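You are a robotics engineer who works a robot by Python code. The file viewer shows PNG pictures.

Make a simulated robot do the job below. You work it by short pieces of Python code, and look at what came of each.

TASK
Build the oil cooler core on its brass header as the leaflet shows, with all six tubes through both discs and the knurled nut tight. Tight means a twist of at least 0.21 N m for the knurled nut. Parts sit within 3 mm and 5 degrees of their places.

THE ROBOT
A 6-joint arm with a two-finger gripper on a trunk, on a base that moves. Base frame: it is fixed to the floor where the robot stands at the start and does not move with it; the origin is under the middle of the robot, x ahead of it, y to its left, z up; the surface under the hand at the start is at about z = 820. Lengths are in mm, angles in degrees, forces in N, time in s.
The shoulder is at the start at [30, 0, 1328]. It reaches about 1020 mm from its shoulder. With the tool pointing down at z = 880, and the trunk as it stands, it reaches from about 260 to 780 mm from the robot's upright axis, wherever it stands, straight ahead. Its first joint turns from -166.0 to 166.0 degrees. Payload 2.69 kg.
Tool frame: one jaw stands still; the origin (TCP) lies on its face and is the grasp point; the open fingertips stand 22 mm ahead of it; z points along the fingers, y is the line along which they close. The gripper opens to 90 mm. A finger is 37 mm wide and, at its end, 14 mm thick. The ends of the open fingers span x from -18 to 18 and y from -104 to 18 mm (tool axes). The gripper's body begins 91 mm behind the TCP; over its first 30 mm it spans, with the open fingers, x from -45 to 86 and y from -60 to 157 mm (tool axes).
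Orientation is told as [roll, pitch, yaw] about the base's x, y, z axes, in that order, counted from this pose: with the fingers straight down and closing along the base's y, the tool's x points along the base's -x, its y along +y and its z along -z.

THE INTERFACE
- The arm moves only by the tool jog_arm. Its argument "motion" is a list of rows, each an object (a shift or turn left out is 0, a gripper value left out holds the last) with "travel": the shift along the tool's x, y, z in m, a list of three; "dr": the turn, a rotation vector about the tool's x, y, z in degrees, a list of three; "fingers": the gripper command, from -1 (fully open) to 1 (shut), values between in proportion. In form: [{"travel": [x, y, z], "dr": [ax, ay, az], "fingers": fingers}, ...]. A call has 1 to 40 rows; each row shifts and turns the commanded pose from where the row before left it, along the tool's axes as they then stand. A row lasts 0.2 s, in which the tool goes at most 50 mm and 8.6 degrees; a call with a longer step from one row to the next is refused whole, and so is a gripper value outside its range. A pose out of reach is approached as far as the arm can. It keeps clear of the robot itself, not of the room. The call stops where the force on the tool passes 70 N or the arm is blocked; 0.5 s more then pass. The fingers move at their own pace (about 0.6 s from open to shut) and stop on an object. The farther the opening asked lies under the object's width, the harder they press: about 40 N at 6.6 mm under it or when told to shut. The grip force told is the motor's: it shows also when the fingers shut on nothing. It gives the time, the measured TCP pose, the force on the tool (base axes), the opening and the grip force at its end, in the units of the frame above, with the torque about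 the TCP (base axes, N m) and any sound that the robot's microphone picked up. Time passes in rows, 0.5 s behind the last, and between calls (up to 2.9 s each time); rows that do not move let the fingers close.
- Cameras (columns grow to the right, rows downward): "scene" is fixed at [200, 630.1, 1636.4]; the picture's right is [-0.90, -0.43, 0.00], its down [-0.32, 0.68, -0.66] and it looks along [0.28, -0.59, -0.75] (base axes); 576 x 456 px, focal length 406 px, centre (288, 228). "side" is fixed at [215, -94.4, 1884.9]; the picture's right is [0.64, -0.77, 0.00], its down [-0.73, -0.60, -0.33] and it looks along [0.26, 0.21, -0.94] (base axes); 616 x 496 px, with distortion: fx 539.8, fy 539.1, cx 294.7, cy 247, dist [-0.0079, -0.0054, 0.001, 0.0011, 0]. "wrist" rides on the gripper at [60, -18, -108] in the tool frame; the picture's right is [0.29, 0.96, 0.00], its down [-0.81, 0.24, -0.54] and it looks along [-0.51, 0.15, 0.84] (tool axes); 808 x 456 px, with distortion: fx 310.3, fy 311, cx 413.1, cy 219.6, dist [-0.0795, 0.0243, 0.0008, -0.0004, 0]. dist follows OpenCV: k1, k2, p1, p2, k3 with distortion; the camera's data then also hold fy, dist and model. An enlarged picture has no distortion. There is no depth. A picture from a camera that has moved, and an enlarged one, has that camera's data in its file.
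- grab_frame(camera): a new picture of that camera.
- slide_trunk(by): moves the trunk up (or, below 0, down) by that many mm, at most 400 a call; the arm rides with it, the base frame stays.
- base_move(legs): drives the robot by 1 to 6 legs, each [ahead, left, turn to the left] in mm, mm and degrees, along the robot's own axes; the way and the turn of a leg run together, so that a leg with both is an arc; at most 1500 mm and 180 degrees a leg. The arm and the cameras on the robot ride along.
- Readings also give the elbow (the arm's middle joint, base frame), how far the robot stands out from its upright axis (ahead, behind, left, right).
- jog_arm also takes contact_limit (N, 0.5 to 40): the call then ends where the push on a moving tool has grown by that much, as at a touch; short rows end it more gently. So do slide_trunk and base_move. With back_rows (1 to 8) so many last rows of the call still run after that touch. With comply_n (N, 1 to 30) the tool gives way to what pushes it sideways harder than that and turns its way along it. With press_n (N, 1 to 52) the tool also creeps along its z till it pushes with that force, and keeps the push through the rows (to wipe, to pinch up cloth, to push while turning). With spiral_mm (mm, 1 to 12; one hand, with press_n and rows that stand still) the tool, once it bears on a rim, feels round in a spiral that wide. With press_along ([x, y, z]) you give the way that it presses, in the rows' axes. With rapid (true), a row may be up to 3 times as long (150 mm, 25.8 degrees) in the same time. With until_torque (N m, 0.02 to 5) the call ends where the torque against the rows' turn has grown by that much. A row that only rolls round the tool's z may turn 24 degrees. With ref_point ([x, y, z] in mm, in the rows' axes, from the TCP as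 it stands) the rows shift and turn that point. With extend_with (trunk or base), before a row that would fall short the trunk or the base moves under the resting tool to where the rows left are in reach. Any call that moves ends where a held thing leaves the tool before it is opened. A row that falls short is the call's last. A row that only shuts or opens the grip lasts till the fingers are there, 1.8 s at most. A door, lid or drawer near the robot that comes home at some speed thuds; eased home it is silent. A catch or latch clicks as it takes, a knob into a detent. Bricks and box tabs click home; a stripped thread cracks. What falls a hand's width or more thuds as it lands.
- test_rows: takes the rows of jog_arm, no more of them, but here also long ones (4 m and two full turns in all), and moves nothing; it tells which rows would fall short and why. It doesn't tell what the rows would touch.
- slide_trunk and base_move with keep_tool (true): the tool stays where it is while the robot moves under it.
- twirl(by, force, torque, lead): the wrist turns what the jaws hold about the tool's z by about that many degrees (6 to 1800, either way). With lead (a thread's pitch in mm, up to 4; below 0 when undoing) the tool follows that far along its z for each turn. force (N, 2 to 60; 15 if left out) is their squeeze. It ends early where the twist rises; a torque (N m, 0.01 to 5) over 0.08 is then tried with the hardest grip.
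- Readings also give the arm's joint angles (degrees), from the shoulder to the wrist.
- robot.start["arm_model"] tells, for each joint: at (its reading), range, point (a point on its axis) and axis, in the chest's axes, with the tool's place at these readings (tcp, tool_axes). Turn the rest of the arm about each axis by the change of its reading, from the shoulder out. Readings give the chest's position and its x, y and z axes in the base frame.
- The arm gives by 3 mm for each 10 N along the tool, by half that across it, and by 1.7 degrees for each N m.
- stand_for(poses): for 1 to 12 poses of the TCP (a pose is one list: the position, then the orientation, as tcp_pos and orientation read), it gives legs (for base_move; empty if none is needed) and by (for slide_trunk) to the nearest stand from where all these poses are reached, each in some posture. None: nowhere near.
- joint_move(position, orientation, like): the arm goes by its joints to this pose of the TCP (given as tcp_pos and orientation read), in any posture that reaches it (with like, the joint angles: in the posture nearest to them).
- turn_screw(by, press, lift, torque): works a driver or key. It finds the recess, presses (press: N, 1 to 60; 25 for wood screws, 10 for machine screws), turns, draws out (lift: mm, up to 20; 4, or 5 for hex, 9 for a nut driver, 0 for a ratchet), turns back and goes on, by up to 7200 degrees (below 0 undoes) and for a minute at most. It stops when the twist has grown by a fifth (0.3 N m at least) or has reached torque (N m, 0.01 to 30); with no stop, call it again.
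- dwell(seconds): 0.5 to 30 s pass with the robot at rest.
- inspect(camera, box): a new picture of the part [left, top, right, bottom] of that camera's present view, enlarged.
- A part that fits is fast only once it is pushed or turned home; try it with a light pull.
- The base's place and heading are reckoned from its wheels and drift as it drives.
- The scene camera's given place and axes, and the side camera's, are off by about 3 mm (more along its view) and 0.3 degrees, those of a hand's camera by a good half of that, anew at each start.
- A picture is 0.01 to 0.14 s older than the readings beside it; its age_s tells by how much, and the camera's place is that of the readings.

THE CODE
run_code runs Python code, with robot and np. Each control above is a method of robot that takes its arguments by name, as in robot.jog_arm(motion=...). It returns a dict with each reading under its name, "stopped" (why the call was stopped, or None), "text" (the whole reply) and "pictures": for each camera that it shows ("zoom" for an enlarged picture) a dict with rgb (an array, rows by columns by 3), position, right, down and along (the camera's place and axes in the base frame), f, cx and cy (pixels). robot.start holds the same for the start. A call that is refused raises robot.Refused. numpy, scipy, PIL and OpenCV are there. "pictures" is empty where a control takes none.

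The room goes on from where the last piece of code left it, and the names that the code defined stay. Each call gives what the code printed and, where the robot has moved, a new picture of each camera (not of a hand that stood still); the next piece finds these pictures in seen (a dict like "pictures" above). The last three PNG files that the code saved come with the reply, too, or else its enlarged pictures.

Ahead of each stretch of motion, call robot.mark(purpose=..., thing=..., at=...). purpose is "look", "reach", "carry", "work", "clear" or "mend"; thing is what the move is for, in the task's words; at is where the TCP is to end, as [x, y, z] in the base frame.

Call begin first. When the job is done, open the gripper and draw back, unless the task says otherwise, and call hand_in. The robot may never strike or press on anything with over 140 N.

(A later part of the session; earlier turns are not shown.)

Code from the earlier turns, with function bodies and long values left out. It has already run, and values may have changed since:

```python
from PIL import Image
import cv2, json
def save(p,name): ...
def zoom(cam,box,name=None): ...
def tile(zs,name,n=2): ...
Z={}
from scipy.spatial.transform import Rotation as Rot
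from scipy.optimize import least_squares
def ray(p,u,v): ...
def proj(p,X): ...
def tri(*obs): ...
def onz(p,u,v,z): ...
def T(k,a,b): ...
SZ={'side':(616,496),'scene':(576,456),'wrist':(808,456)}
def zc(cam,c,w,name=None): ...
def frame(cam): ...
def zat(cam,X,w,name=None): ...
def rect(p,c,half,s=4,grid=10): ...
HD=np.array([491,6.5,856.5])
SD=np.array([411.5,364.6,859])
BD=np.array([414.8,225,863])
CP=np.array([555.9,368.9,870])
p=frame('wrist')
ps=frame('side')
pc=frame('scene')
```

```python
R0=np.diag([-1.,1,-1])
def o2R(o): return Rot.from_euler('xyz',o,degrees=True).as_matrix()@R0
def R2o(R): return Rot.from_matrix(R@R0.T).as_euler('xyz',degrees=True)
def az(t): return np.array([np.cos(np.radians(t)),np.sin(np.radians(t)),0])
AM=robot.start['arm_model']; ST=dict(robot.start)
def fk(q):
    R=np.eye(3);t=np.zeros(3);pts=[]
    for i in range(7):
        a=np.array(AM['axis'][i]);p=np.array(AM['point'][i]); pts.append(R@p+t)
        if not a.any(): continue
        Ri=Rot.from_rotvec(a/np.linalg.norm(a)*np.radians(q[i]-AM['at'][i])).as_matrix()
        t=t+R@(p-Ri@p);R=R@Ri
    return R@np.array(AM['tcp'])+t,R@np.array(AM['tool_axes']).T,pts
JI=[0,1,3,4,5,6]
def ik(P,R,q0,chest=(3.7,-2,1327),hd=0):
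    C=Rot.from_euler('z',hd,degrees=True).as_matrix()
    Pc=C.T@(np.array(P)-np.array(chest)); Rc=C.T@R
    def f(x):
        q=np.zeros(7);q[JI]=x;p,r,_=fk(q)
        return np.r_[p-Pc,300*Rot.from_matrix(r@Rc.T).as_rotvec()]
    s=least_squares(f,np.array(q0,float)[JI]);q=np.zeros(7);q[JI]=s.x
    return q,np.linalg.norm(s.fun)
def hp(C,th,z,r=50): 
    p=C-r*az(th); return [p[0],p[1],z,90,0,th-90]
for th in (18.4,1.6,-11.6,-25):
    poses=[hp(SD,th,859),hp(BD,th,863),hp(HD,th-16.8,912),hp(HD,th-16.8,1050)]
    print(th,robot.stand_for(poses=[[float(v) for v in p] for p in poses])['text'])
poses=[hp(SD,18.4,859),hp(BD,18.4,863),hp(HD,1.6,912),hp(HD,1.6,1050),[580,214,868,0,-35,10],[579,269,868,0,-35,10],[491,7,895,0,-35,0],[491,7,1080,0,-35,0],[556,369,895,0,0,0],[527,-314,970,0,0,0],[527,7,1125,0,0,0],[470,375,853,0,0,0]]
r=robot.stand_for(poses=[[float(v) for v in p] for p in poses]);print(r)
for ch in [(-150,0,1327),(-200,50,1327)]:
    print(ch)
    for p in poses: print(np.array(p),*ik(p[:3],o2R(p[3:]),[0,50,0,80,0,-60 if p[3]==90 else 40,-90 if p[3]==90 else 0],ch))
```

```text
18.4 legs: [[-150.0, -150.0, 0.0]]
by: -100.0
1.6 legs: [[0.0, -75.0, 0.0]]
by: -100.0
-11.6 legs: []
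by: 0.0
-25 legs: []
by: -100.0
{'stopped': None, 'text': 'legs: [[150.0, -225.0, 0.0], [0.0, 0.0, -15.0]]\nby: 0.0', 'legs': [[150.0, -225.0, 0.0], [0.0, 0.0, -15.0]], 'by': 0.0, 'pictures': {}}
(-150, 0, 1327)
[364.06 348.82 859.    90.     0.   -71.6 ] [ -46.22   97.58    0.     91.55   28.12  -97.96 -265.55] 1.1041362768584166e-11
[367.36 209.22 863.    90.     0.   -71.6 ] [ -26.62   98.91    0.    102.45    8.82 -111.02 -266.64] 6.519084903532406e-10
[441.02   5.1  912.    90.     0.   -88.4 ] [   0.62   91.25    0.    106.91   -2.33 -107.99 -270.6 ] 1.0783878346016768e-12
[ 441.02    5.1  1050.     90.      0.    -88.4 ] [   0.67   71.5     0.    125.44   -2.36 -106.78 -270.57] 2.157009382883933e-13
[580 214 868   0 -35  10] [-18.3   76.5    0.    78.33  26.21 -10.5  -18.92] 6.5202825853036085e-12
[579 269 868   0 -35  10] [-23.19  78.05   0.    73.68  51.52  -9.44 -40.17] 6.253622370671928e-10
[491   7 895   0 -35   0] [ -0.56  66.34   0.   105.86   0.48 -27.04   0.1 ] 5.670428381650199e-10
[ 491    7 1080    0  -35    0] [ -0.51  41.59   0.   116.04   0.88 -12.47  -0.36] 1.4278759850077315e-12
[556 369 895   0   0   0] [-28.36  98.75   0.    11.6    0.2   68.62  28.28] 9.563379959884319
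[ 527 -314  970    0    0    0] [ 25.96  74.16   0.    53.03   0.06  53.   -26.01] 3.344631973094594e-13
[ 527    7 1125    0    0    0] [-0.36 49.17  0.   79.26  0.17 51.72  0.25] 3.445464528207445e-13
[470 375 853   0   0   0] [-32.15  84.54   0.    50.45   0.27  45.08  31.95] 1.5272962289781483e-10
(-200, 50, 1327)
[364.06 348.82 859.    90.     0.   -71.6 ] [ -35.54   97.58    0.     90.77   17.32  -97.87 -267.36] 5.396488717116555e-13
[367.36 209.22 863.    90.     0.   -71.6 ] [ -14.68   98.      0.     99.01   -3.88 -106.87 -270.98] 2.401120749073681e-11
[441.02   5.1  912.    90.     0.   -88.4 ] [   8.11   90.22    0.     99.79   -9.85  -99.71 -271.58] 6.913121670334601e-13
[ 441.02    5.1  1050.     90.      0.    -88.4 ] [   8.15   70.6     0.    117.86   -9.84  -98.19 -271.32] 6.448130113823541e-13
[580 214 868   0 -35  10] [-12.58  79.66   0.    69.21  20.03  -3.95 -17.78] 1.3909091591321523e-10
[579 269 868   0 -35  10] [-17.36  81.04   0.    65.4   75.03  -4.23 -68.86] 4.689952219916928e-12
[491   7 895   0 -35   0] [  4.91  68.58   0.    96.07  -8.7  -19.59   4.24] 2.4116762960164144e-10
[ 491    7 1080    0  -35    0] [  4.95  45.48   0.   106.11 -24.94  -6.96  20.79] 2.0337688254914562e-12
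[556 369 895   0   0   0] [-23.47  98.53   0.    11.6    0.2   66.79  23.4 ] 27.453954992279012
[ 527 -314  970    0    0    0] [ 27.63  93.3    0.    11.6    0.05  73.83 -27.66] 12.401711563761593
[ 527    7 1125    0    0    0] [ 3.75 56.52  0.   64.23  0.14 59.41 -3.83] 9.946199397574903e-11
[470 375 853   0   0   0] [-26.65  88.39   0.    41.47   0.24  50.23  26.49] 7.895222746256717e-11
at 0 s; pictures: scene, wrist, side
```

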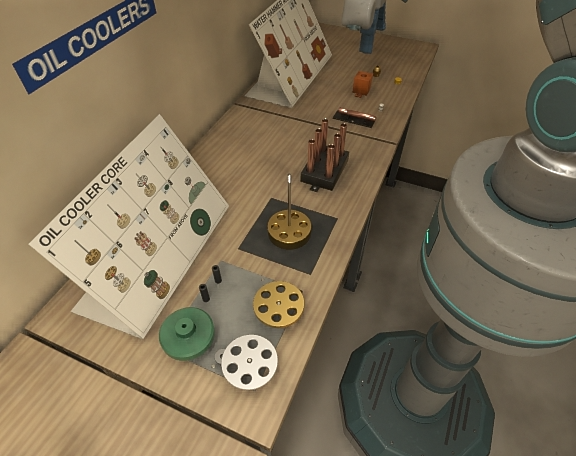

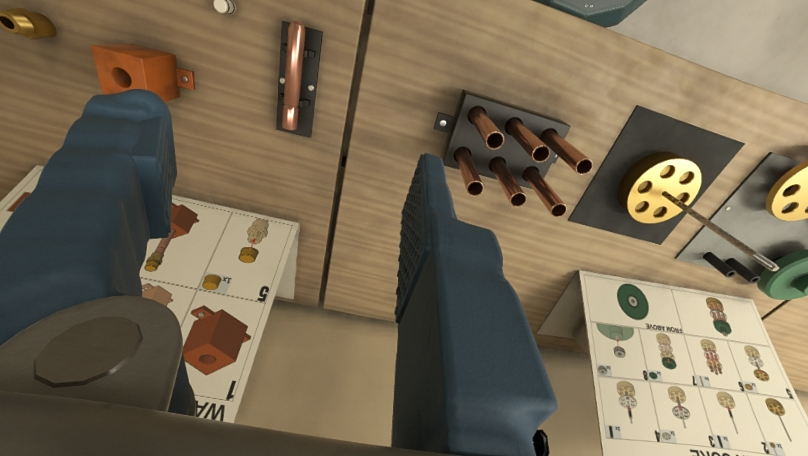

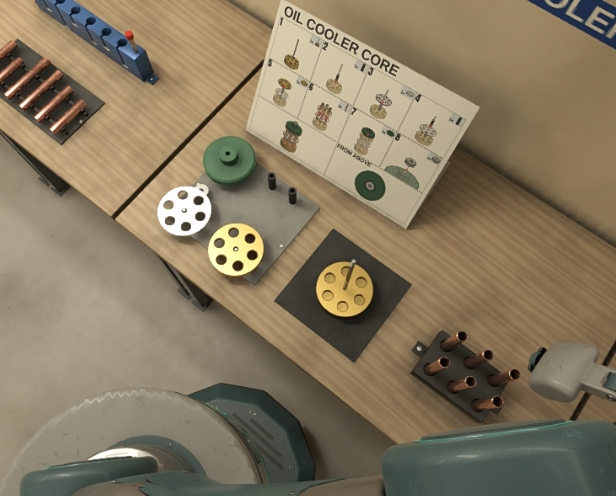

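```python
def sf(poses): return robot.stand_for(poses=[[float(v) for v in p] for p in poses])['text'].replace('\n',' ')
for th in (-5,-11.6,-18):
    poses=[hp(SD,th,861,95),hp(SD,th,859,45),hp(BD,th,865,95),hp(BD,th,863,45),hp(BD,th,1050,45),hp(HD,th-16.8,1045,45),hp(HD,th-16.8,912,45),hp(HD,th-16.8,914,90),hp(HD,th-16.8,975,90)]
    print(th,sf(poses))
    for p in poses:
        q,e=ik(p[:3],o2R(p[3:]),[-30,80,0,110,50,-100,90]); w=fk(q)[2][5]
        print('  ',np.array(p),q,round(np.hypot(*w[:2])),sf([p]))
pc=frame('scene'); im=cv2.resize(pc['rgb'],None,fx=2,fy=2)
for r_,z_ in [(200,900),(200,1000),(200,1100)]:
    uv=proj(pc,np.array([r_*az(t)+[0,0,z_] for t in range(-60,180,4)]))
    for u in uv: cv2.circle(im,(int(u[0]*2),int(u[1]*2)),1,(255,0,0),-1)
Image.fromarray(im).save('a.png')
```

```text
-5 legs: [] by: 0.0
   [316.86 372.88 861.    90.     0.   -95.  ] [-83.    97.1    0.    89.08  88.   -90.05  96.27] 403 legs: [] by: 0.0
   [366.67 368.52 859.    90.     0.   -95.  ] [-75.86  97.41   0.    87.95  80.89 -90.69  95.39] 411 legs: [] by: 0.0
   [320.16 233.28 865.    90.     0.   -95.  ] [-78.51 100.08   0.   106.65  84.14 -92.77 116.68] 268 legs: [] by: 0.0
   [369.97 228.92 863.    90.     0.   -95.  ] [-67.9   99.87   0.   105.26  74.37 -97.03 114.24] 283 legs: [] by: 0.0
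   [ 369.97  228.92 1050.     90.      0.    -95.  ] [-67.77  73.73   0.   132.66  74.41 -97.42 115.45] 283 legs: [] by: 0.0
   [ 449.22   23.21 1045.     90.      0.   -111.8 ] [ -29.44   77.54    0.    136.71   56.34 -110.46  117.98] 252 legs: [] by: 0.0
   [ 449.22   23.21  912.     90.      0.   -111.8 ] [ -29.55   95.95    0.    117.42   56.18 -109.93  117.24] 252 legs: [] by: 0.0
   [ 407.44   39.92  914.     90.      0.   -111.8 ] [ -39.6    97.48    0.    119.86   66.46 -106.72  123.83] 224 legs: [] by: 0.0
   [ 407.44   39.92  975.     90.      0.   -111.8 ] [ -39.54   89.58    0.    129.34   66.86 -107.38  125.33] 224 legs: [] by: 0.0
-11.6 legs: [] by: -100.0
   [ 318.44  383.7   861.     90.      0.   -101.6 ] [-82.89  97.36   0.    82.9   94.49 -89.81  90.35] 441 legs: [] by: -100.0
   [ 367.42  373.65  859.     90.      0.   -101.6 ] [-76.29  97.66   0.    82.69  87.9  -89.84  90.43] 443 legs: [] by: -100.0
   [ 321.74  244.1   865.     90.      0.   -101.6 ] [-78.93  98.42   0.   102.67  90.43 -89.65 111.17] 306 legs: [] by: 0.0
   [ 370.72  234.05  863.     90.      0.   -101.6 ] [-69.38  98.58   0.   101.88  81.48 -92.98 110.3 ] 314 legs: [] by: 0.0
   [ 370.72  234.05 1050.     90.      0.   -101.6 ] [-69.26  72.18   0.   128.8   81.4  -93.1  110.81] 314 legs: [] by: 0.0
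   [ 451.42   27.9  1045.     90.      0.   -118.4 ] [ -33.71   75.54    0.    133.78   65.15 -103.07  116.4 ] 278 legs: [] by: 0.0
   [ 451.42   27.9   912.     90.      0.   -118.4 ] [ -33.81   94.26    0.    114.9    65.21 -102.96  116.27] 278 legs: [] by: 0.0
   [ 411.83   49.31  914.     90.      0.   -118.4 ] [-43.52  95.04   0.   116.9   74.42 -99.28 120.66] 258 legs: [] by: 0.0
   [ 411.83   49.31  975.     90.      0.   -118.4 ] [-43.47  86.86   0.   126.19  74.56 -99.61 121.74] 258 legs: [] by: 0.0
-18 legs: [] by: -100.0
   [ 321.15  393.96  861.     90.      0.   -108.  ] [-82.29  98.2    0.    76.17 100.26 -90.82  84.53] 478 legs: [] by: -100.0
   [ 368.7   378.51  859.     90.      0.   -108.  ] [-76.22  98.34   0.    76.98  94.23 -90.16  85.39] 475 legs: [] by: -100.0
   [ 324.45  254.36  865.     90.      0.   -108.  ] [-78.51  97.3    0.    98.3   96.23 -88.08 105.56] 343 legs: [] by: 0.0
   [ 372.    238.91  863.     90.      0.   -108.  ] [-69.93  97.65   0.    98.16  87.96 -90.39 105.86] 345 legs: [] by: 0.0
   [ 372.    238.91 1050.     90.      0.   -108.  ] [-69.82  71.12   0.   124.69  87.86 -90.42 105.87] 345 legs: [] by: 0.0
   [ 454.05   32.18 1045.     90.      0.   -124.8 ] [-36.39  73.86   0.   130.4   72.68 -97.43 113.1 ] 306 legs: [] by: 0.0
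   [ 454.05   32.18  912.     90.      0.   -124.8 ] [-36.48  92.77   0.   111.93  72.81 -97.53 113.53] 306 legs: [] by: 0.0
   [ 417.1    57.86  914.     90.      0.   -124.8 ] [-45.5   93.01   0.   113.44  81.22 -94.13 116.12] 293 legs: [] by: 0.0
   [ 417.1    57.86  975.     90.      0.   -124.8 ] [-45.46  84.65   0.   122.54  81.24 -94.26 116.85] 293 legs: [] by: 0.0
at 0 s; pictures: scene, wrist, side, a.png
```

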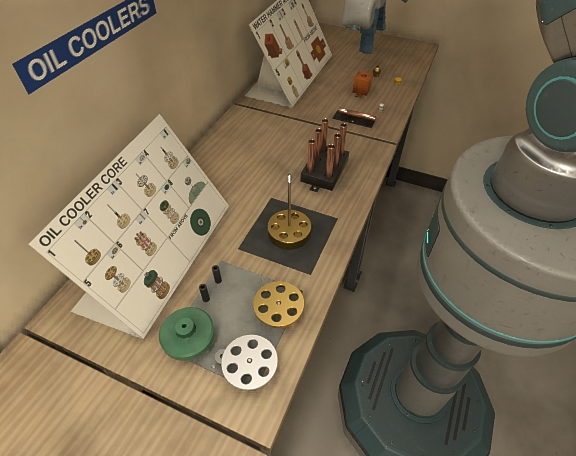

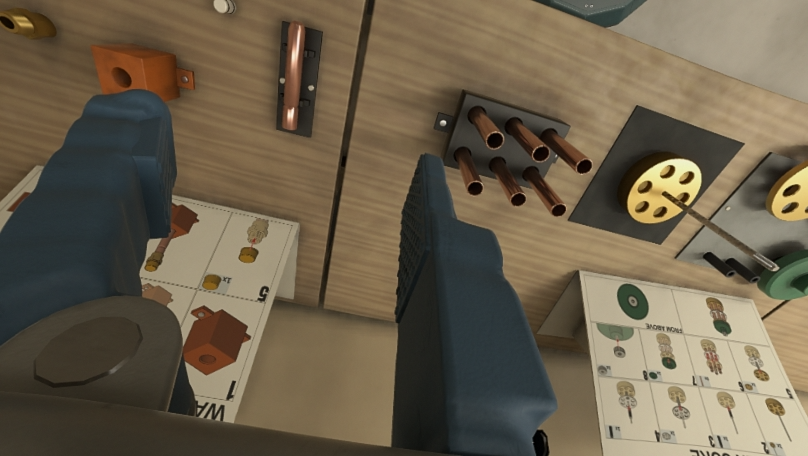

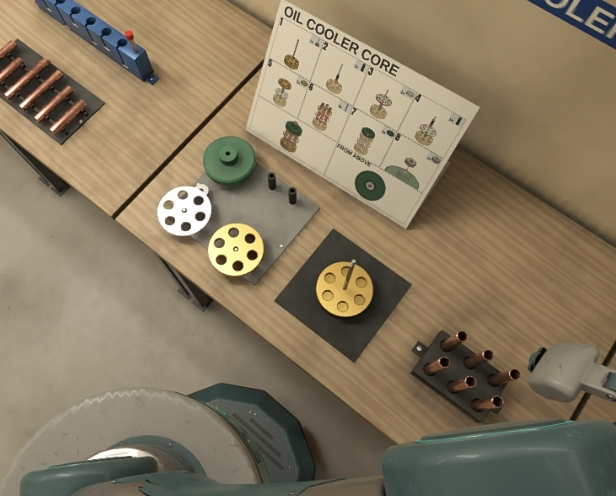

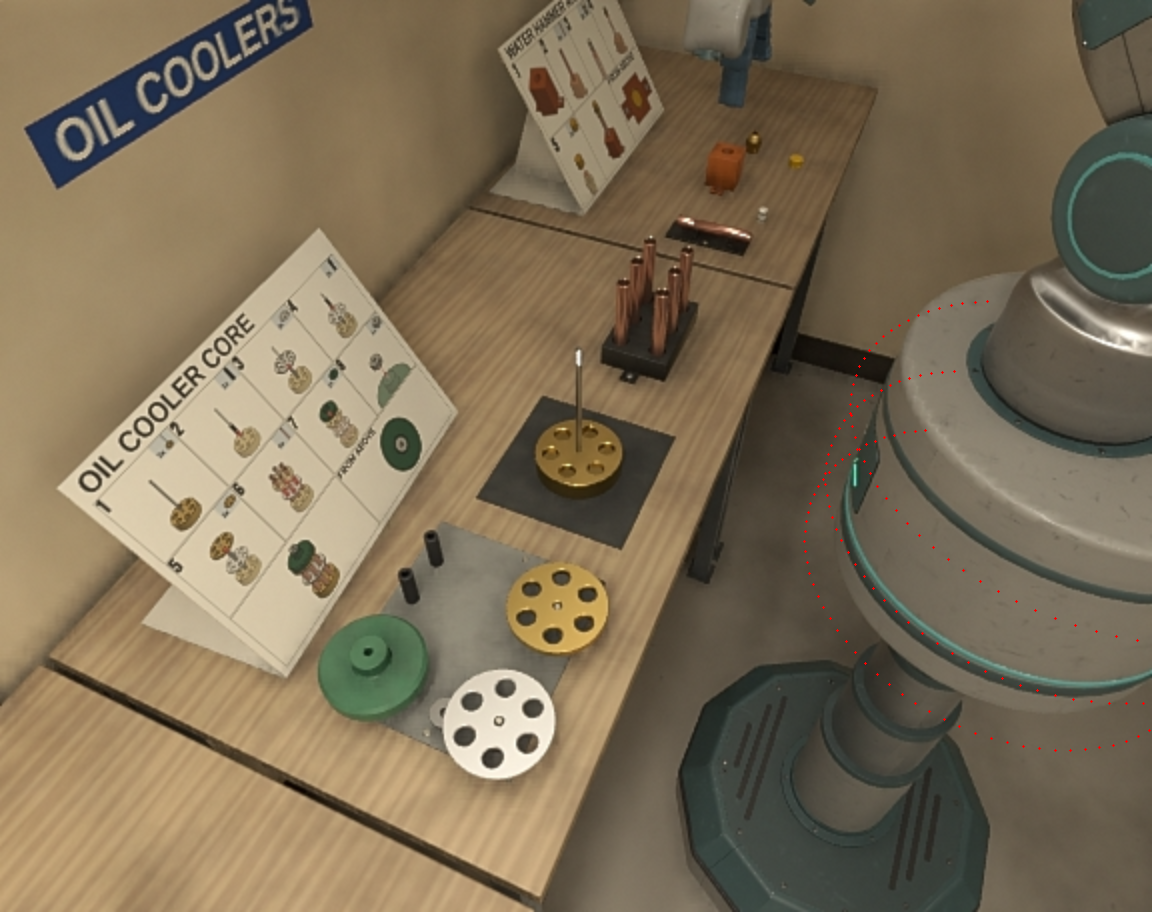

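```python
from scipy.spatial.transform import Slerp
from scipy.ndimage import gaussian_filter1d, map_coordinates
class S: pass
S.P=np.array(ST['tcp_pos'],float); S.R=o2R(ST['orientation']); S.w=90.; S.last=ST
def fw(w): return float(np.clip(1-w/45.,-1,1))
def plan(wps,v=40,wv=7,blend=40,acc=2.0):
    """wps: list of (P,R). Rounded corners, eased start and end."""
    Ps=[S.P]+[np.array(p,float) for p,_ in wps]; Rs=[S.R]
    for _,r in wps: Rs.append(Rs[-1] if r is None else r)
    L=[max(np.linalg.norm(Ps[i+1]-Ps[i])/v,np.degrees(Rot.from_matrix(Rs[i].T@Rs[i+1]).magnitude())/wv,1e-6) for i in range(len(wps))]
    s=np.r_[0,np.cumsum(L)]; sl=Slerp(s,Rot.from_matrix(np.array(Rs))); Pa=np.array(Ps)
    def lin(t): t=min(max(t,0),s[-1]); return np.array([np.interp(t,s,Pa[:,k]) for k in range(3)]),sl(t)
    def mix(a,b,u): return a[0]*(1-u)+b[0]*u, a[1]*Rot.from_rotvec((a[1].inv()*b[1]).as_rotvec()*u)
    bl=blend if hasattr(blend,'__len__') else [blend]*len(wps)
    def at(t):
        for i in range(1,len(wps)):
            d0=np.linalg.norm(Ps[i]-Ps[i-1])+1e-9; d1=np.linalg.norm(Ps[i+1]-Ps[i])+1e-9
            a=L[i-1]*min(.5,bl[i-1]/d0); b=L[i]*min(.5,bl[i-1]/d1)
            if s[i]-a<t<s[i]+b:
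                u=(t-s[i]+a)/(a+b); A,B,C=lin(s[i]-a),lin(s[i]),lin(s[i]+b)
                return mix(mix(A,B,u),mix(B,C,u),u)
        return lin(t)
    n=max(1,int(np.ceil(s[-1]+min(acc,s[-1]))))
    k=np.arange(n)+.5; sp=np.minimum(1,np.minimum(k,n-k)/acc) if acc>0 else np.ones(n)
    ts=np.cumsum(sp)/sp.sum()*s[-1]
    return [(lambda a:(a[0],a[1].as_matrix()))(at(t)) for t in ts]
def mkrows(path,w=None):
    P,R=S.P,S.R; rows=[]
    for i,(p,r) in enumerate(path):
        row={'travel':[float(x) for x in R.T@(p-P)/1000],'dr':[float(x) for x in Rot.from_matrix(R.T@r).as_rotvec(degrees=True)]}
        wi=w(i,len(path)) if callable(w) else w
        if wi is not None: row['fingers']=fw(wi)
        rows.append(row); P,R=p,r
    return rows
def meas(r=None):
    r=r or S.last; return np.array(r['tcp_pos'],float),o2R(r['orientation'])
def rep(r):
    P,R=meas(r)
    print('t',r['clock'],'stop',r['stopped'],'tcp',P,'o',r['orientation'],'err',P-S.P,Rot.from_matrix(R@S.R.T).as_rotvec(degrees=True),'\n  F',r['ft_force'],'T',r['torque'],'w',r['gripper_width'],'gf',r['grasp_force'],'q',r['joint angles'],'chest',r['chest position'])
    ex={k:v for k,v in r.items() if k not in ST}
    if ex: print('  ',ex)
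def run(path,w=None,**kw):
    rows=mkrows(path,w); r=robot.jog_arm(motion=rows,**kw); S.last=r
    S.P,S.R=path[-1]; rep(r)
    if r['stopped'] or 'press_n' in kw or 'comply_n' in kw: S.P,S.R=meas(r)
    return r
def test(path):
    rows=mkrows(path); print(len(rows),'rows; max',max(np.linalg.norm(r['travel']) for r in rows)*1000,max(np.linalg.norm(r['dr']) for r in rows)); print(robot.test_rows(motion=rows)['text'])
def qpath(path,show=True):
    q=np.array(S.last['joint angles'],float)
    for p,r in path:
        q,e=ik(p,r,q,S.last['chest position'])
        if show: print(p,q,round(e,1))
    return q
def grip(w,n=1): return run([(S.P,S.R)]*n,w)
def mark(purpose,thing,at): robot.mark(purpose=purpose,thing=thing,at=[float(round(x,1)) for x in at])
SP2=np.array([580.3,214.5,880.5]); SP1=np.array([578.7,269,880.5])
Z['s_sp']=zat('side',(SP1+SP2)/2,96); Z['c_sp']=zat('scene',(SP1+SP2)/2,92)
tile([rect(Z['s_sp'],(SP1+SP2)/2,50,6),rect(Z['c_sp'],(SP1+SP2)/2,50,6)],'a.png')
Rsp=o2R([0,-35,50])
G=SP2+[0,0,-3]+Rsp[:,1]*14
pre=G-Rsp[:,2]*55
path=plan([([500,40,1120],o2R([0,-22,75-25])),(pre+[0,0,50],Rsp),(pre,Rsp)],blend=90)
test(path); qpath(path)
```

```text
20 rows; max 49.08711326752298 4.86379859878029
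every row is in reach
[ 464.51 -394.27 1152.36] [ 42.45  39.29   0.    94.06   0.55  46.73 -43.94] 0.0
[ 466.95 -364.47 1150.14] [ 40.67  37.26   0.    98.48   2.63  43.79 -46.98] 0.0
[ 470.19 -324.74 1147.18] [ 38.1   34.87   0.   103.83   5.75  40.15 -51.29] 0.0
[ 473.44 -285.01 1144.22] [ 35.32  32.82   0.   108.6    9.31  36.81 -55.94] 0.0
[ 476.69 -245.27 1141.26] [ 32.29  31.1    0.   112.84  13.37  33.74 -60.96] 0.0
[ 479.93 -205.54 1138.3 ] [ 29.02  29.71   0.   116.56  18.01  30.94 -66.4 ] 0.0
[ 483.18 -165.81 1135.34] [ 25.5   28.64   0.   119.78  23.29  28.41 -72.32] 0.0
[ 486.43 -126.08 1132.38] [ 21.74  27.89   0.   122.48  29.25  26.17 -78.76] 0.0
[ 489.67  -86.35 1129.42] [ 17.75  27.47   0.   124.67  35.9   24.24 -85.76] 0.0
[ 492.92  -46.62 1126.44] [ 13.58  27.38   0.   126.33  43.2   22.67 -93.27] 0.0
[ 496.88   -8.3  1120.5 ] [   9.43   28.04    0.    127.39   51.92   21.2  -101.75] 0.0
[ 502.09   27.55 1109.33] [   5.5    29.79    0.    127.83   63.21   19.87 -112.18] 0.0
[ 508.53   60.93 1092.94] [   1.87   32.59    0.    127.66   77.37   19.13 -124.89] 0.0
[ 516.23   91.84 1071.33] [  -1.44   36.39    0.    126.86   93.42   19.51 -138.94] 0.0
[ 524.96  120.68 1045.34] [  -4.45   41.01    0.    125.37  108.77   21.27 -151.82] 0.0
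[ 535.72  155.45 1012.4 ] [  -8.01   46.95    0.    122.7   122.76   24.66 -162.77] 0.0
[544.75 184.63 979.34] [ -10.92   52.76    0.    119.43  131.58   28.14 -169.12] 0.0
[548.96 198.24 954.65] [ -12.25   56.79    0.    117.03  135.57   30.24 -172.08] 0.0
[549.3  199.33 932.55] [ -12.36   59.97    0.    115.34  137.45   31.41 -174.13] 0.0
[549.3  199.33 922.55] [ -12.36   61.39    0.    114.56  138.14   31.88 -174.94] 0.0
at 0 s; pictures: scene, wrist, side, a.png
```

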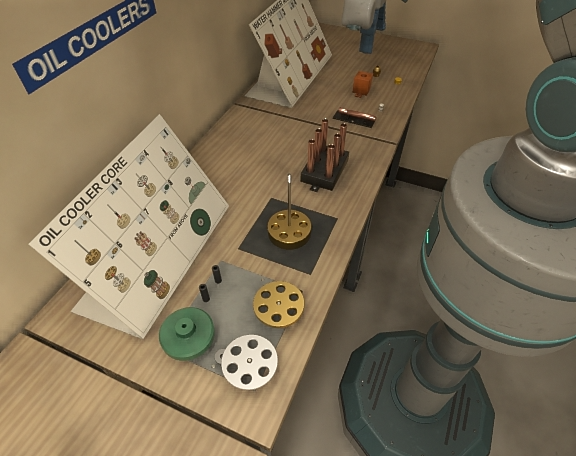

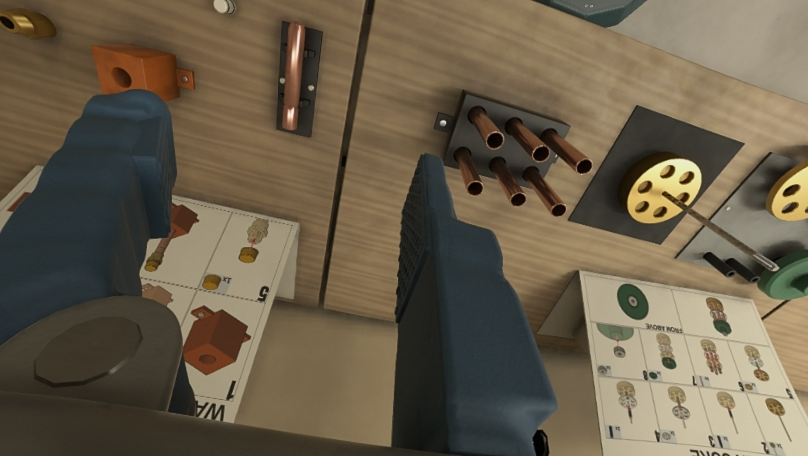

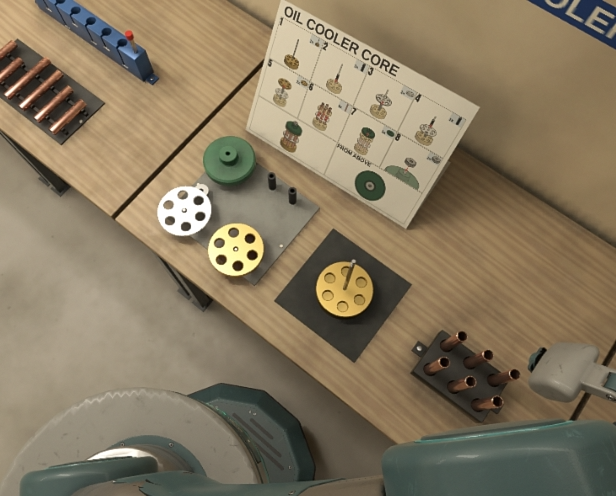

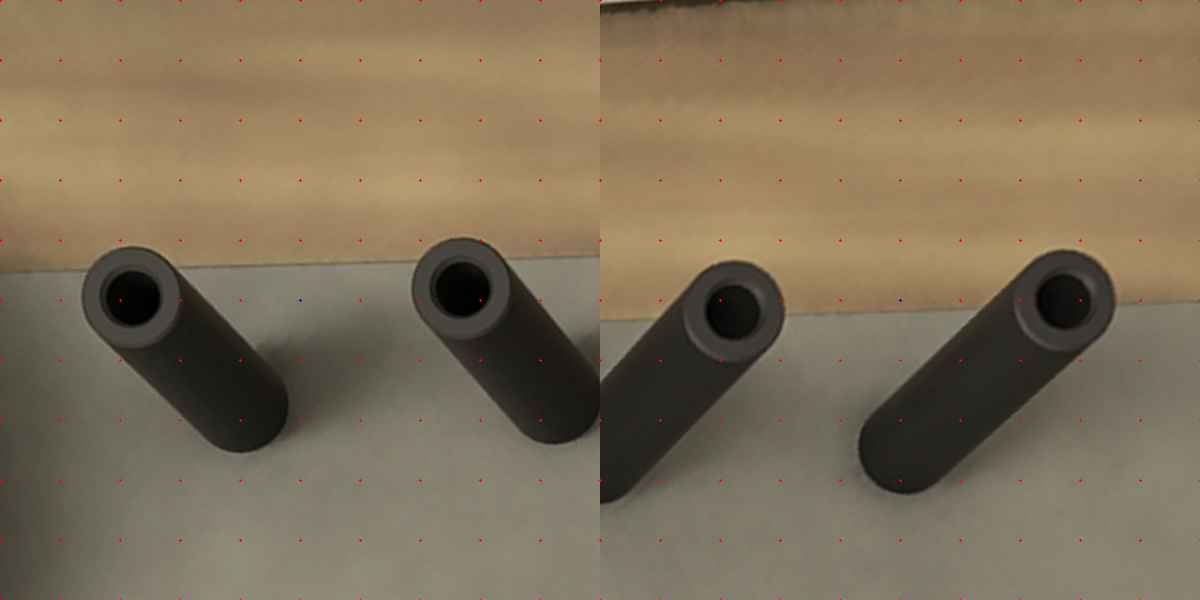

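```python
def cyl(c,r,z0,z1,n=24,dz=6): return np.array([[c[0]+r*np.cos(a),c[1]+r*np.sin(a),z] for a in np.linspace(0,2*np.pi,n,endpoint=False) for z in np.linspace(z0,z1,max(2,int((z1-z0)/dz)+1))])
OB={}
OB['rod']=cyl((491,7),4,856,1032,6); OB['hdr']=cyl((491,7),56,826,857)
A,B,C_,D_=np.array([798,419,1087.]),np.array([832,3,1088.]),np.array([652,405,825.]),np.array([686,-10,825.])
OB['leaf']=np.array([(A*(1-u)+B*u)*v+(C_*(1-u)+D_*u)*(1-v) for u in np.linspace(0,1,42) for v in np.linspace(0,1,30)])
OB['table']=np.array([[317.5-0.028*y+x,y,825] for y in np.arange(-450,600,6) for x in np.arange(0,330,6)])
TU=np.array([[525.06,-209.93],[526.19,-261.73],[527.65,-313.62],[469.13,-211.26],[470.18,-263.07],[471.9,-315.1]])
OB['tubes']=np.vstack([cyl(t,9,860,964,8) for t in TU])
OB['cap']=np.vstack([cyl(CP,56,850,872),cyl(CP,19,872,892)]); OB['sd']=cyl(SD,56,854,859,60); OB['bd']=cyl(BD,56,854,863,60)
OB['sp1']=cyl(SP1,8,829,881,10); OB['sp2']=cyl(SP2,8,829,881,10)
def boxes(w): return {'ff':([-18.5,0,-30],[18.5,18,22]),'mf':([-18.5,-w-18,-30],[18.5,-w,22]),'ff2':([-22,0,-91],[22,40,-25]),'mf2':([-22,-w-40,-91],[22,-w,-25]),'body':([-45,-60,-170],[90,157,-91]),'wr':([-55,-55,-290],[55,55,-170])}
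def clear(path,w=30,thr=30,skip=()):
    res={}
    for i,(p,r) in enumerate(path):
        for n,pts in OB.items():
            if n in skip: continue
            L=(pts-p)@r
            for bn,(lo,hi) in boxes(w).items():
                d=np.linalg.norm(np.maximum(0,np.maximum(np.array(lo)-L,L-np.array(hi))),axis=1).min()
                if d<thr and d<res.get((n,bn),(1e9,))[0]: res[(n,bn)]=(round(float(d),1),i)
    print('clearance',res)
Rsp=o2R([0,-35,20])
Pe=np.array([545,215,1070.])
q0=np.array(ST['joint angles']); q1,e=ik(Pe,Rsp,[-20,45,0,115,0,-15,0]); print(q1,e)
def jpath(q0,q1,n=20):
    ch=np.array(S.last['chest position'])
    return [(lambda a:(a[0]+ch,a[1]))(fk(q0+(q1-q0)*u)) for u in np.linspace(0,1,n)]
jp=jpath(q0,q1); print(np.array([p for p,_ in jp])[::2]); clear(jp,90,80)
clear([(Pe+(SP2+[0,0,-3]+Rsp[:,1]*10-Pe)*u,Rsp) for u in np.linspace(0,1,15)],40)
```

```text
[-23.45  39.34   0.   125.93   5.31 -20.21  -2.06] 1.6902037131155096e-11
[[ 460.73 -402.07 1158.82]
 [ 508.68 -346.26 1141.32]
 [ 548.2  -284.64 1125.64]
 [ 578.58 -218.64 1111.82]
 [ 599.35 -149.75 1099.91]
 [ 610.3   -79.51 1089.94]
 [ 611.5    -9.41 1081.96]
 [ 603.24   59.11 1075.99]
 [ 586.03  124.7  1072.05]
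 [ 560.56  186.15 1070.17]]
clearance {}
clearance {('sp2', 'ff'): (2.0, 14), ('sp1', 'ff'): (15.6, 13), ('sp2', 'mf'): (21.6, 12), ('table', 'ff'): (23.9, 14), ('table', 'mf'): (23.9, 14), ('sp1', 'ff2'): (27.6, 14), ('sp2', 'ff2'): (19.2, 14)}
at 0 s; pictures: none, as the robot has not moved
```

```python
# keep start views for calibration
Z['w0_hd']=zat('wrist',HD,136); Z['w0_rod']=zat('wrist',[491,7,1031],136); Z['w0_rack']=zat('wrist',[498,-262,963],170)
Z['s_rod']=zat('side',[491,7,1000],96); Z['c_rod']=zat('scene',[491,7,950],96)
POSE={k:meas(ST) for k in ('w0_hd','w0_rod','w0_rack','w0a','w0b')}
mark('reach','first spacer',Pe)
r=robot.joint_move(position=[float(x) for x in Pe],orientation=[0,-35,20],like=[float(x) for x in q1]); S.last=r; S.P,S.R=Pe.copy(),Rsp; rep(r); print(r['text'])
```

```text
t 3.8 stop None tcp [ 545.2  213.3 1070.6] o [0.0, -35.0, 19.9] err [ 0.2 -1.7  0.6] [-0.   0.  -0.1] 
  F [-0.3, -0.1, 0.0] T [0.01, -0.01, 0.0] w 90.1 gf 0.1 q [-23.7, 38.9, 0.0, 126.5, 6.6, -20.6, -3.1] chest [3.3, 1.5, 1328.2]
clock: 3.8
tcp_pos: [545.2, 213.3, 1070.6]
orientation: [0.0, -35.0, 19.9]
ft_force: [-0.3, -0.1, 0.0]
torque: [0.01, -0.01, 0.0]
gripper_width: 90.1
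grasp_force: 0.1
joint angles: [-23.7, 38.9, 0.0, 126.5, 6.6, -20.6, -3.1]
elbow: [291.6, 115.3, 1618.8]
trunk travel left (down, up): [-397.0, 143.0]
robot x, y, heading: [-2.1, -1.4, 0.0]
stands out: [595.0, 270.0, 357.0, 270.0]
chest position: [3.3, 1.5, 1328.2]
chest axes: [[1.0, 0.0, -0.0028], [0.0, 1.0, -0.001], [0.0028, 0.001, 1.0]]
at 4 s; pictures: scene, wrist, side, 096_zoom.png, 098_zoom.png, 100_zoom.png
```

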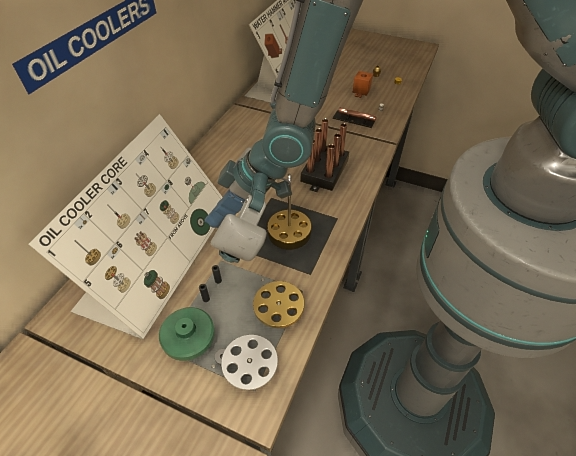

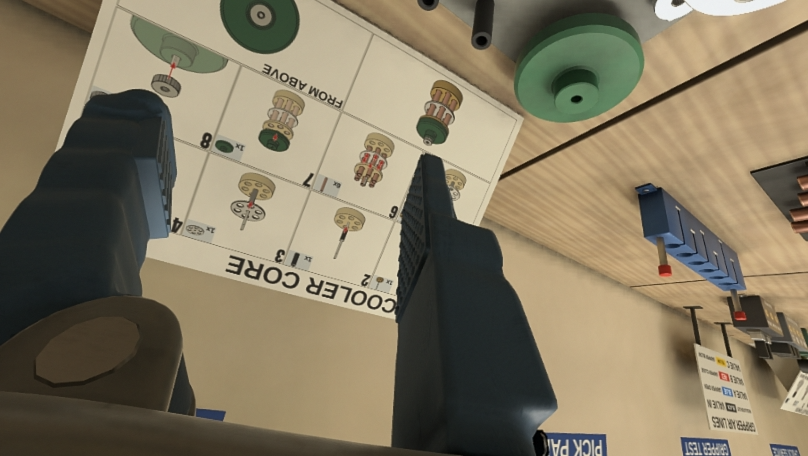

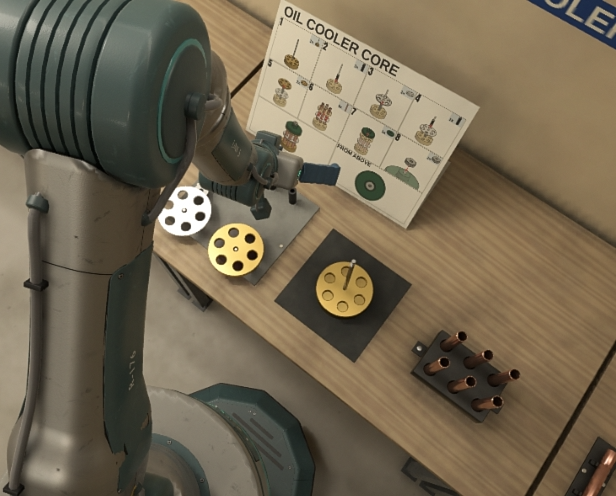

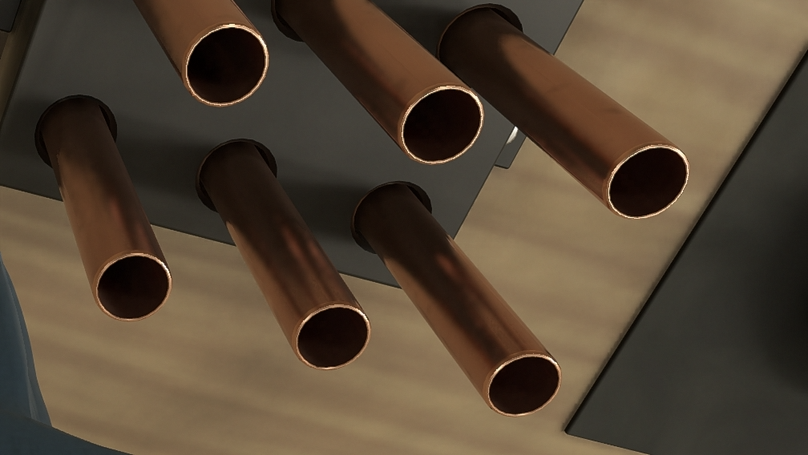

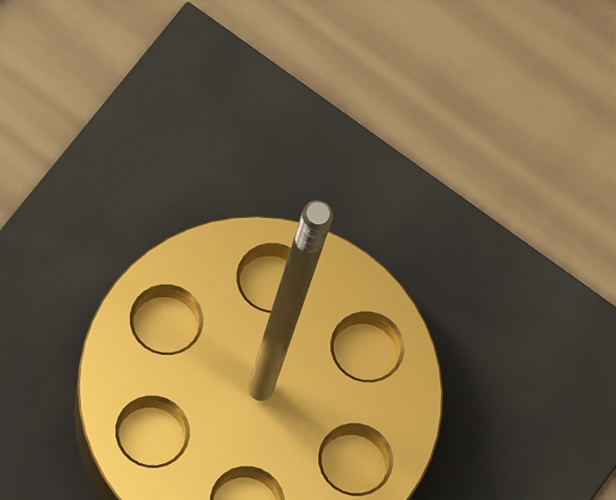

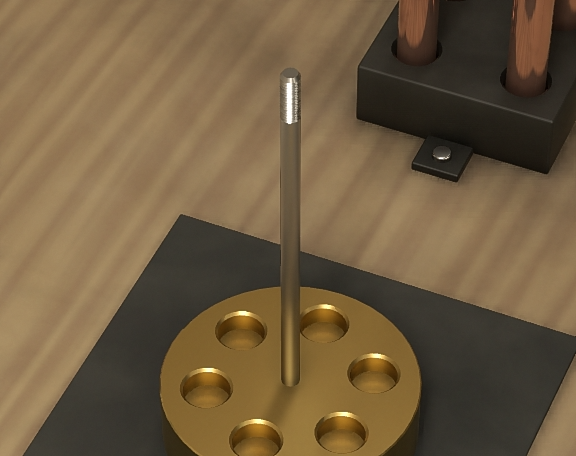

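```python
def wz(key,X,w=136):
    Z[key]=zat('wrist',X,w); POSE[key]=meas(); return Z[key]
wz('w1_sp',SP1); wz('w1_cp',[555.9,368.9,891.4])
def fitc(p,c,r,tol=(2.0,0.8,0.5),ang=None,fixr=False,U=None,sign=0):
    c=np.array(c,float); im=cv2.GaussianBlur(p['rgb'].astype(np.float32),(0,0),0.8)
    U=np.eye(3)[:2] if U is None else np.array(U)
    A=np.radians(np.arange(0,360,4) if ang is None else np.arange(ang[0],ang[1],3)); D=np.stack([np.cos(A),np.sin(A)],-1)
    for t in tol:
        rr=np.arange(r-t,r+t+1e-6,0.04); P2=D[:,None]*rr[None,:,None]
        uv=proj(p,c+P2.reshape(-1,2)@U).astype(np.float32).reshape(len(A),len(rr),2)
        ok=((uv[...,0]>1)&(uv[...,0]<im.shape[1]-2)&(uv[...,1]>1)&(uv[...,1]<im.shape[0]-2)).all(1)
        v=np.stack([map_coordinates(im[...,k],[uv[...,1],uv[...,0]],order=1) for k in range(3)],-1)
        g=gaussian_filter1d(v,3,axis=1,order=1,mode='nearest'); g=np.linalg.norm(g,axis=2) if not sign else sign*g.sum(2)
        k=g.argmax(1); ok&=(k>0)&(k<len(rr)-1); E=(D*rr[k][:,None])[ok]
        s=least_squares(lambda x:np.linalg.norm(E-x[:2],axis=1)-(r if fixr else x[2]),[0,0,r],loss='cauchy',f_scale=0.15*max(1,t))
        c=c+s.x[:2]@U; r=s.x[2]
    return c,r,float(np.mean(np.abs(s.fun)<0.2)*ok.mean())
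def findc(p,c,r,rng=5,ang=None,sign=0):
    """coarse search for a circle of known radius"""
    s=6; half=r+rng+3; im=rect(p,c,half,s,0).astype(np.float32); im=cv2.GaussianBlur(im,(0,0),1.5)
    gx=cv2.Sobel(im,cv2.CV_32F,1,0); gy=cv2.Sobel(im,cv2.CV_32F,0,1); n=im.shape[0]; m=int(rng*s); acc=0
    for a in np.radians(np.arange(0,360,5) if ang is None else np.arange(ang[0],ang[1],4)):
        du,dv=-np.sin(a),-np.cos(a); u=int(round(n/2-.5+du*r*s)); v=int(round(n/2-.5+dv*r*s))
        g=(gx[v-m:v+m+1,u-m:u+m+1]*du+gy[v-m:v+m+1,u-m:u+m+1]*dv)
        acc=acc+np.sqrt(np.linalg.norm(g,axis=2) if not sign else np.maximum(0,sign*g.sum(2)))
    v,u=np.unravel_index(acc.argmax(),acc.shape)
    return np.array(c,float)+[-(v-m)/s,-(u-m)/s,0]
def showc(p,c,r,half=None,px=200):
    half=half or r*1.5; s=px/2/half; im=rect(p,c,half,s,0); n=im.shape[0]
    for a in np.radians(np.arange(0,360,15)): cv2.circle(im,(int(round(n/2-.5+r*s*np.cos(a))),int(round(n/2-.5+r*s*np.sin(a)))),1,(0,255,255),-1)
    return im
OBS={}; ims=[]
def obs(key,name,c,r,rng=4,**kw):
    p=Z[key]; c=findc(p,c,r,rng,kw.get('ang'),kw.get('sign',0)); c,r,q=fitc(p,c,r,(0.6,0.4),**kw)
    OBS[(key,name)]=proj(p,c)[0]; ims.append(showc(p,c,r,px=150)); print(key,name,c,round(r,2),round(q,2)); return c
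for k in ('s_hd','c_hd','w0_hd'):
    for i in (1,2,3): obs(k,'h%d'%i,HD+36*az(31.6+60*i),11.3)
for k in ('s_rack','c_rack','w0b'):
    for i in range(6): obs(k,'t%d'%i,[*TU[i],963.5],8.2,sign=1)
for k in ('s_sp','c_sp','w1_sp'): obs(k,'sp1',SP1,4.6,sign=1)
for k in ('s_sp','c_sp'): obs(k,'sp2',SP2,4.6,sign=1)
for k in ('s_cp','c_cp','w1_cp'): obs(k,'cp',[555.9,368.9,890.5],4.6,sign=1)
for n,X in (('sd',SD),('bd',BD)):
    for k in ('s_'+n,'c_'+n):
        for i in (0,2,4): obs(k,n+str(i),X+36*az(48.4+60*i),11.3)
tile(ims,'a.png',9)
tile([Z['w0_rod'],Z['w1_sp']],'b.png',1)
tile([zat('scene',S.P-S.R[:,2]*60,130),zat('side',S.P-S.R[:,2]*60,160)],'c.png')
```

```text
s_hd h1 [490.67  43.   856.5 ] 11.39 1.0
s_hd h2 [459.98  24.21 856.5 ] 11.39 1.0
s_hd h3 [460.96 -11.76 856.5 ] 11.38 1.0
c_hd h1 [489.72  42.07 856.5 ] 11.42 0.92
c_hd h2 [459.17  22.98 856.5 ] 11.4 0.81
c_hd h3 [460.36 -13.23 856.5 ] 11.38 0.86
w0_hd h1 [491.86  44.4  856.5 ] 11.41 0.84
w0_hd h2 [461.18  25.35 856.5 ] 11.43 1.0
w0_hd h3 [462.17 -10.87 856.5 ] 11.44 0.99
s_rack t0 [ 524.46 -209.78  963.5 ] 8.31 1.0
s_rack t1 [ 525.86 -261.68  963.5 ] 8.33 1.0
s_rack t2 [ 527.26 -313.56  963.5 ] 8.32 1.0
s_rack t3 [ 468.62 -211.23  963.5 ] 8.31 1.0
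s_rack t4 [ 470.   -263.12  963.5 ] 8.33 1.0
s_rack t5 [ 471.39 -315.01  963.5 ] 8.32 1.0
c_rack t0 [ 525.   -209.51  963.5 ] 8.25 1.0
c_rack t1 [ 526.68 -261.84  963.5 ] 8.21 1.0
c_rack t2 [ 528.39 -314.22  963.5 ] 8.21 1.0
c_rack t3 [ 469.09 -211.1   963.5 ] 8.19 1.0
c_rack t4 [ 470.77 -263.48  963.5 ] 8.19 0.99
c_rack t5 [ 472.45 -316.    963.5 ] 8.24 1.0
w0b t0 [ 525.57 -211.61  963.5 ] 8.27 1.0
w0b t1 [ 526.96 -263.28  963.5 ] 8.29 1.0
w0b t2 [ 528.32 -314.88  963.5 ] 8.28 1.0
w0b t3 [ 470.11 -213.18  963.5 ] 8.3 1.0
w0b t4 [ 471.51 -264.86  963.5 ] 8.29 1.0
w0b t5 [ 472.91 -316.44  963.5 ] 8.3 1.0
s_sp sp1 [579.73 269.5  880.5 ] 4.57 1.0
c_sp sp1 [577.39 269.61 880.5 ] 4.57 1.0
w1_sp sp1 [579.67 269.26 880.5 ] 4.52 1.0
s_sp sp2 [581.22 214.56 880.5 ] 4.55 1.0
c_sp sp2 [579.19 214.52 880.5 ] 4.58 1.0
s_cp cp [557.79 369.74 890.5 ] 4.56 1.0
c_cp cp [554.98 368.46 890.5 ] 4.61 1.0
w1_cp cp [557.64 369.95 890.5 ] 4.58 1.0
s_sd sd0 [435.87 391.74 859.  ] 11.34 1.0
s_sd sd2 [376.78 371.97 859.  ] 11.34 1.0
s_sd sd4 [423.45 330.72 859.  ] 11.35 1.0
c_sd sd0 [433.16 391.72 859.  ] 11.36 0.99
c_sd sd2 [374.29 371.75 859.  ] 11.36 1.0
c_sd sd4 [421.08 330.61 859.  ] 11.38 0.99
s_bd bd0 [439.79 252.23 863.  ] 11.36 1.0
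s_bd bd2 [380.67 232.47 863.  ] 11.36 1.0
s_bd bd4 [427.39 191.16 863.  ] 11.37 1.0
c_bd bd0 [437.89 251.38 863.  ] 11.4 0.99
c_bd bd2 [378.86 231.32 863.  ] 11.39 1.0
c_bd bd4 [425.77 190.05 863.  ] 11.41 0.98
at 4 s; pictures: a.png, b.png, c.png
```

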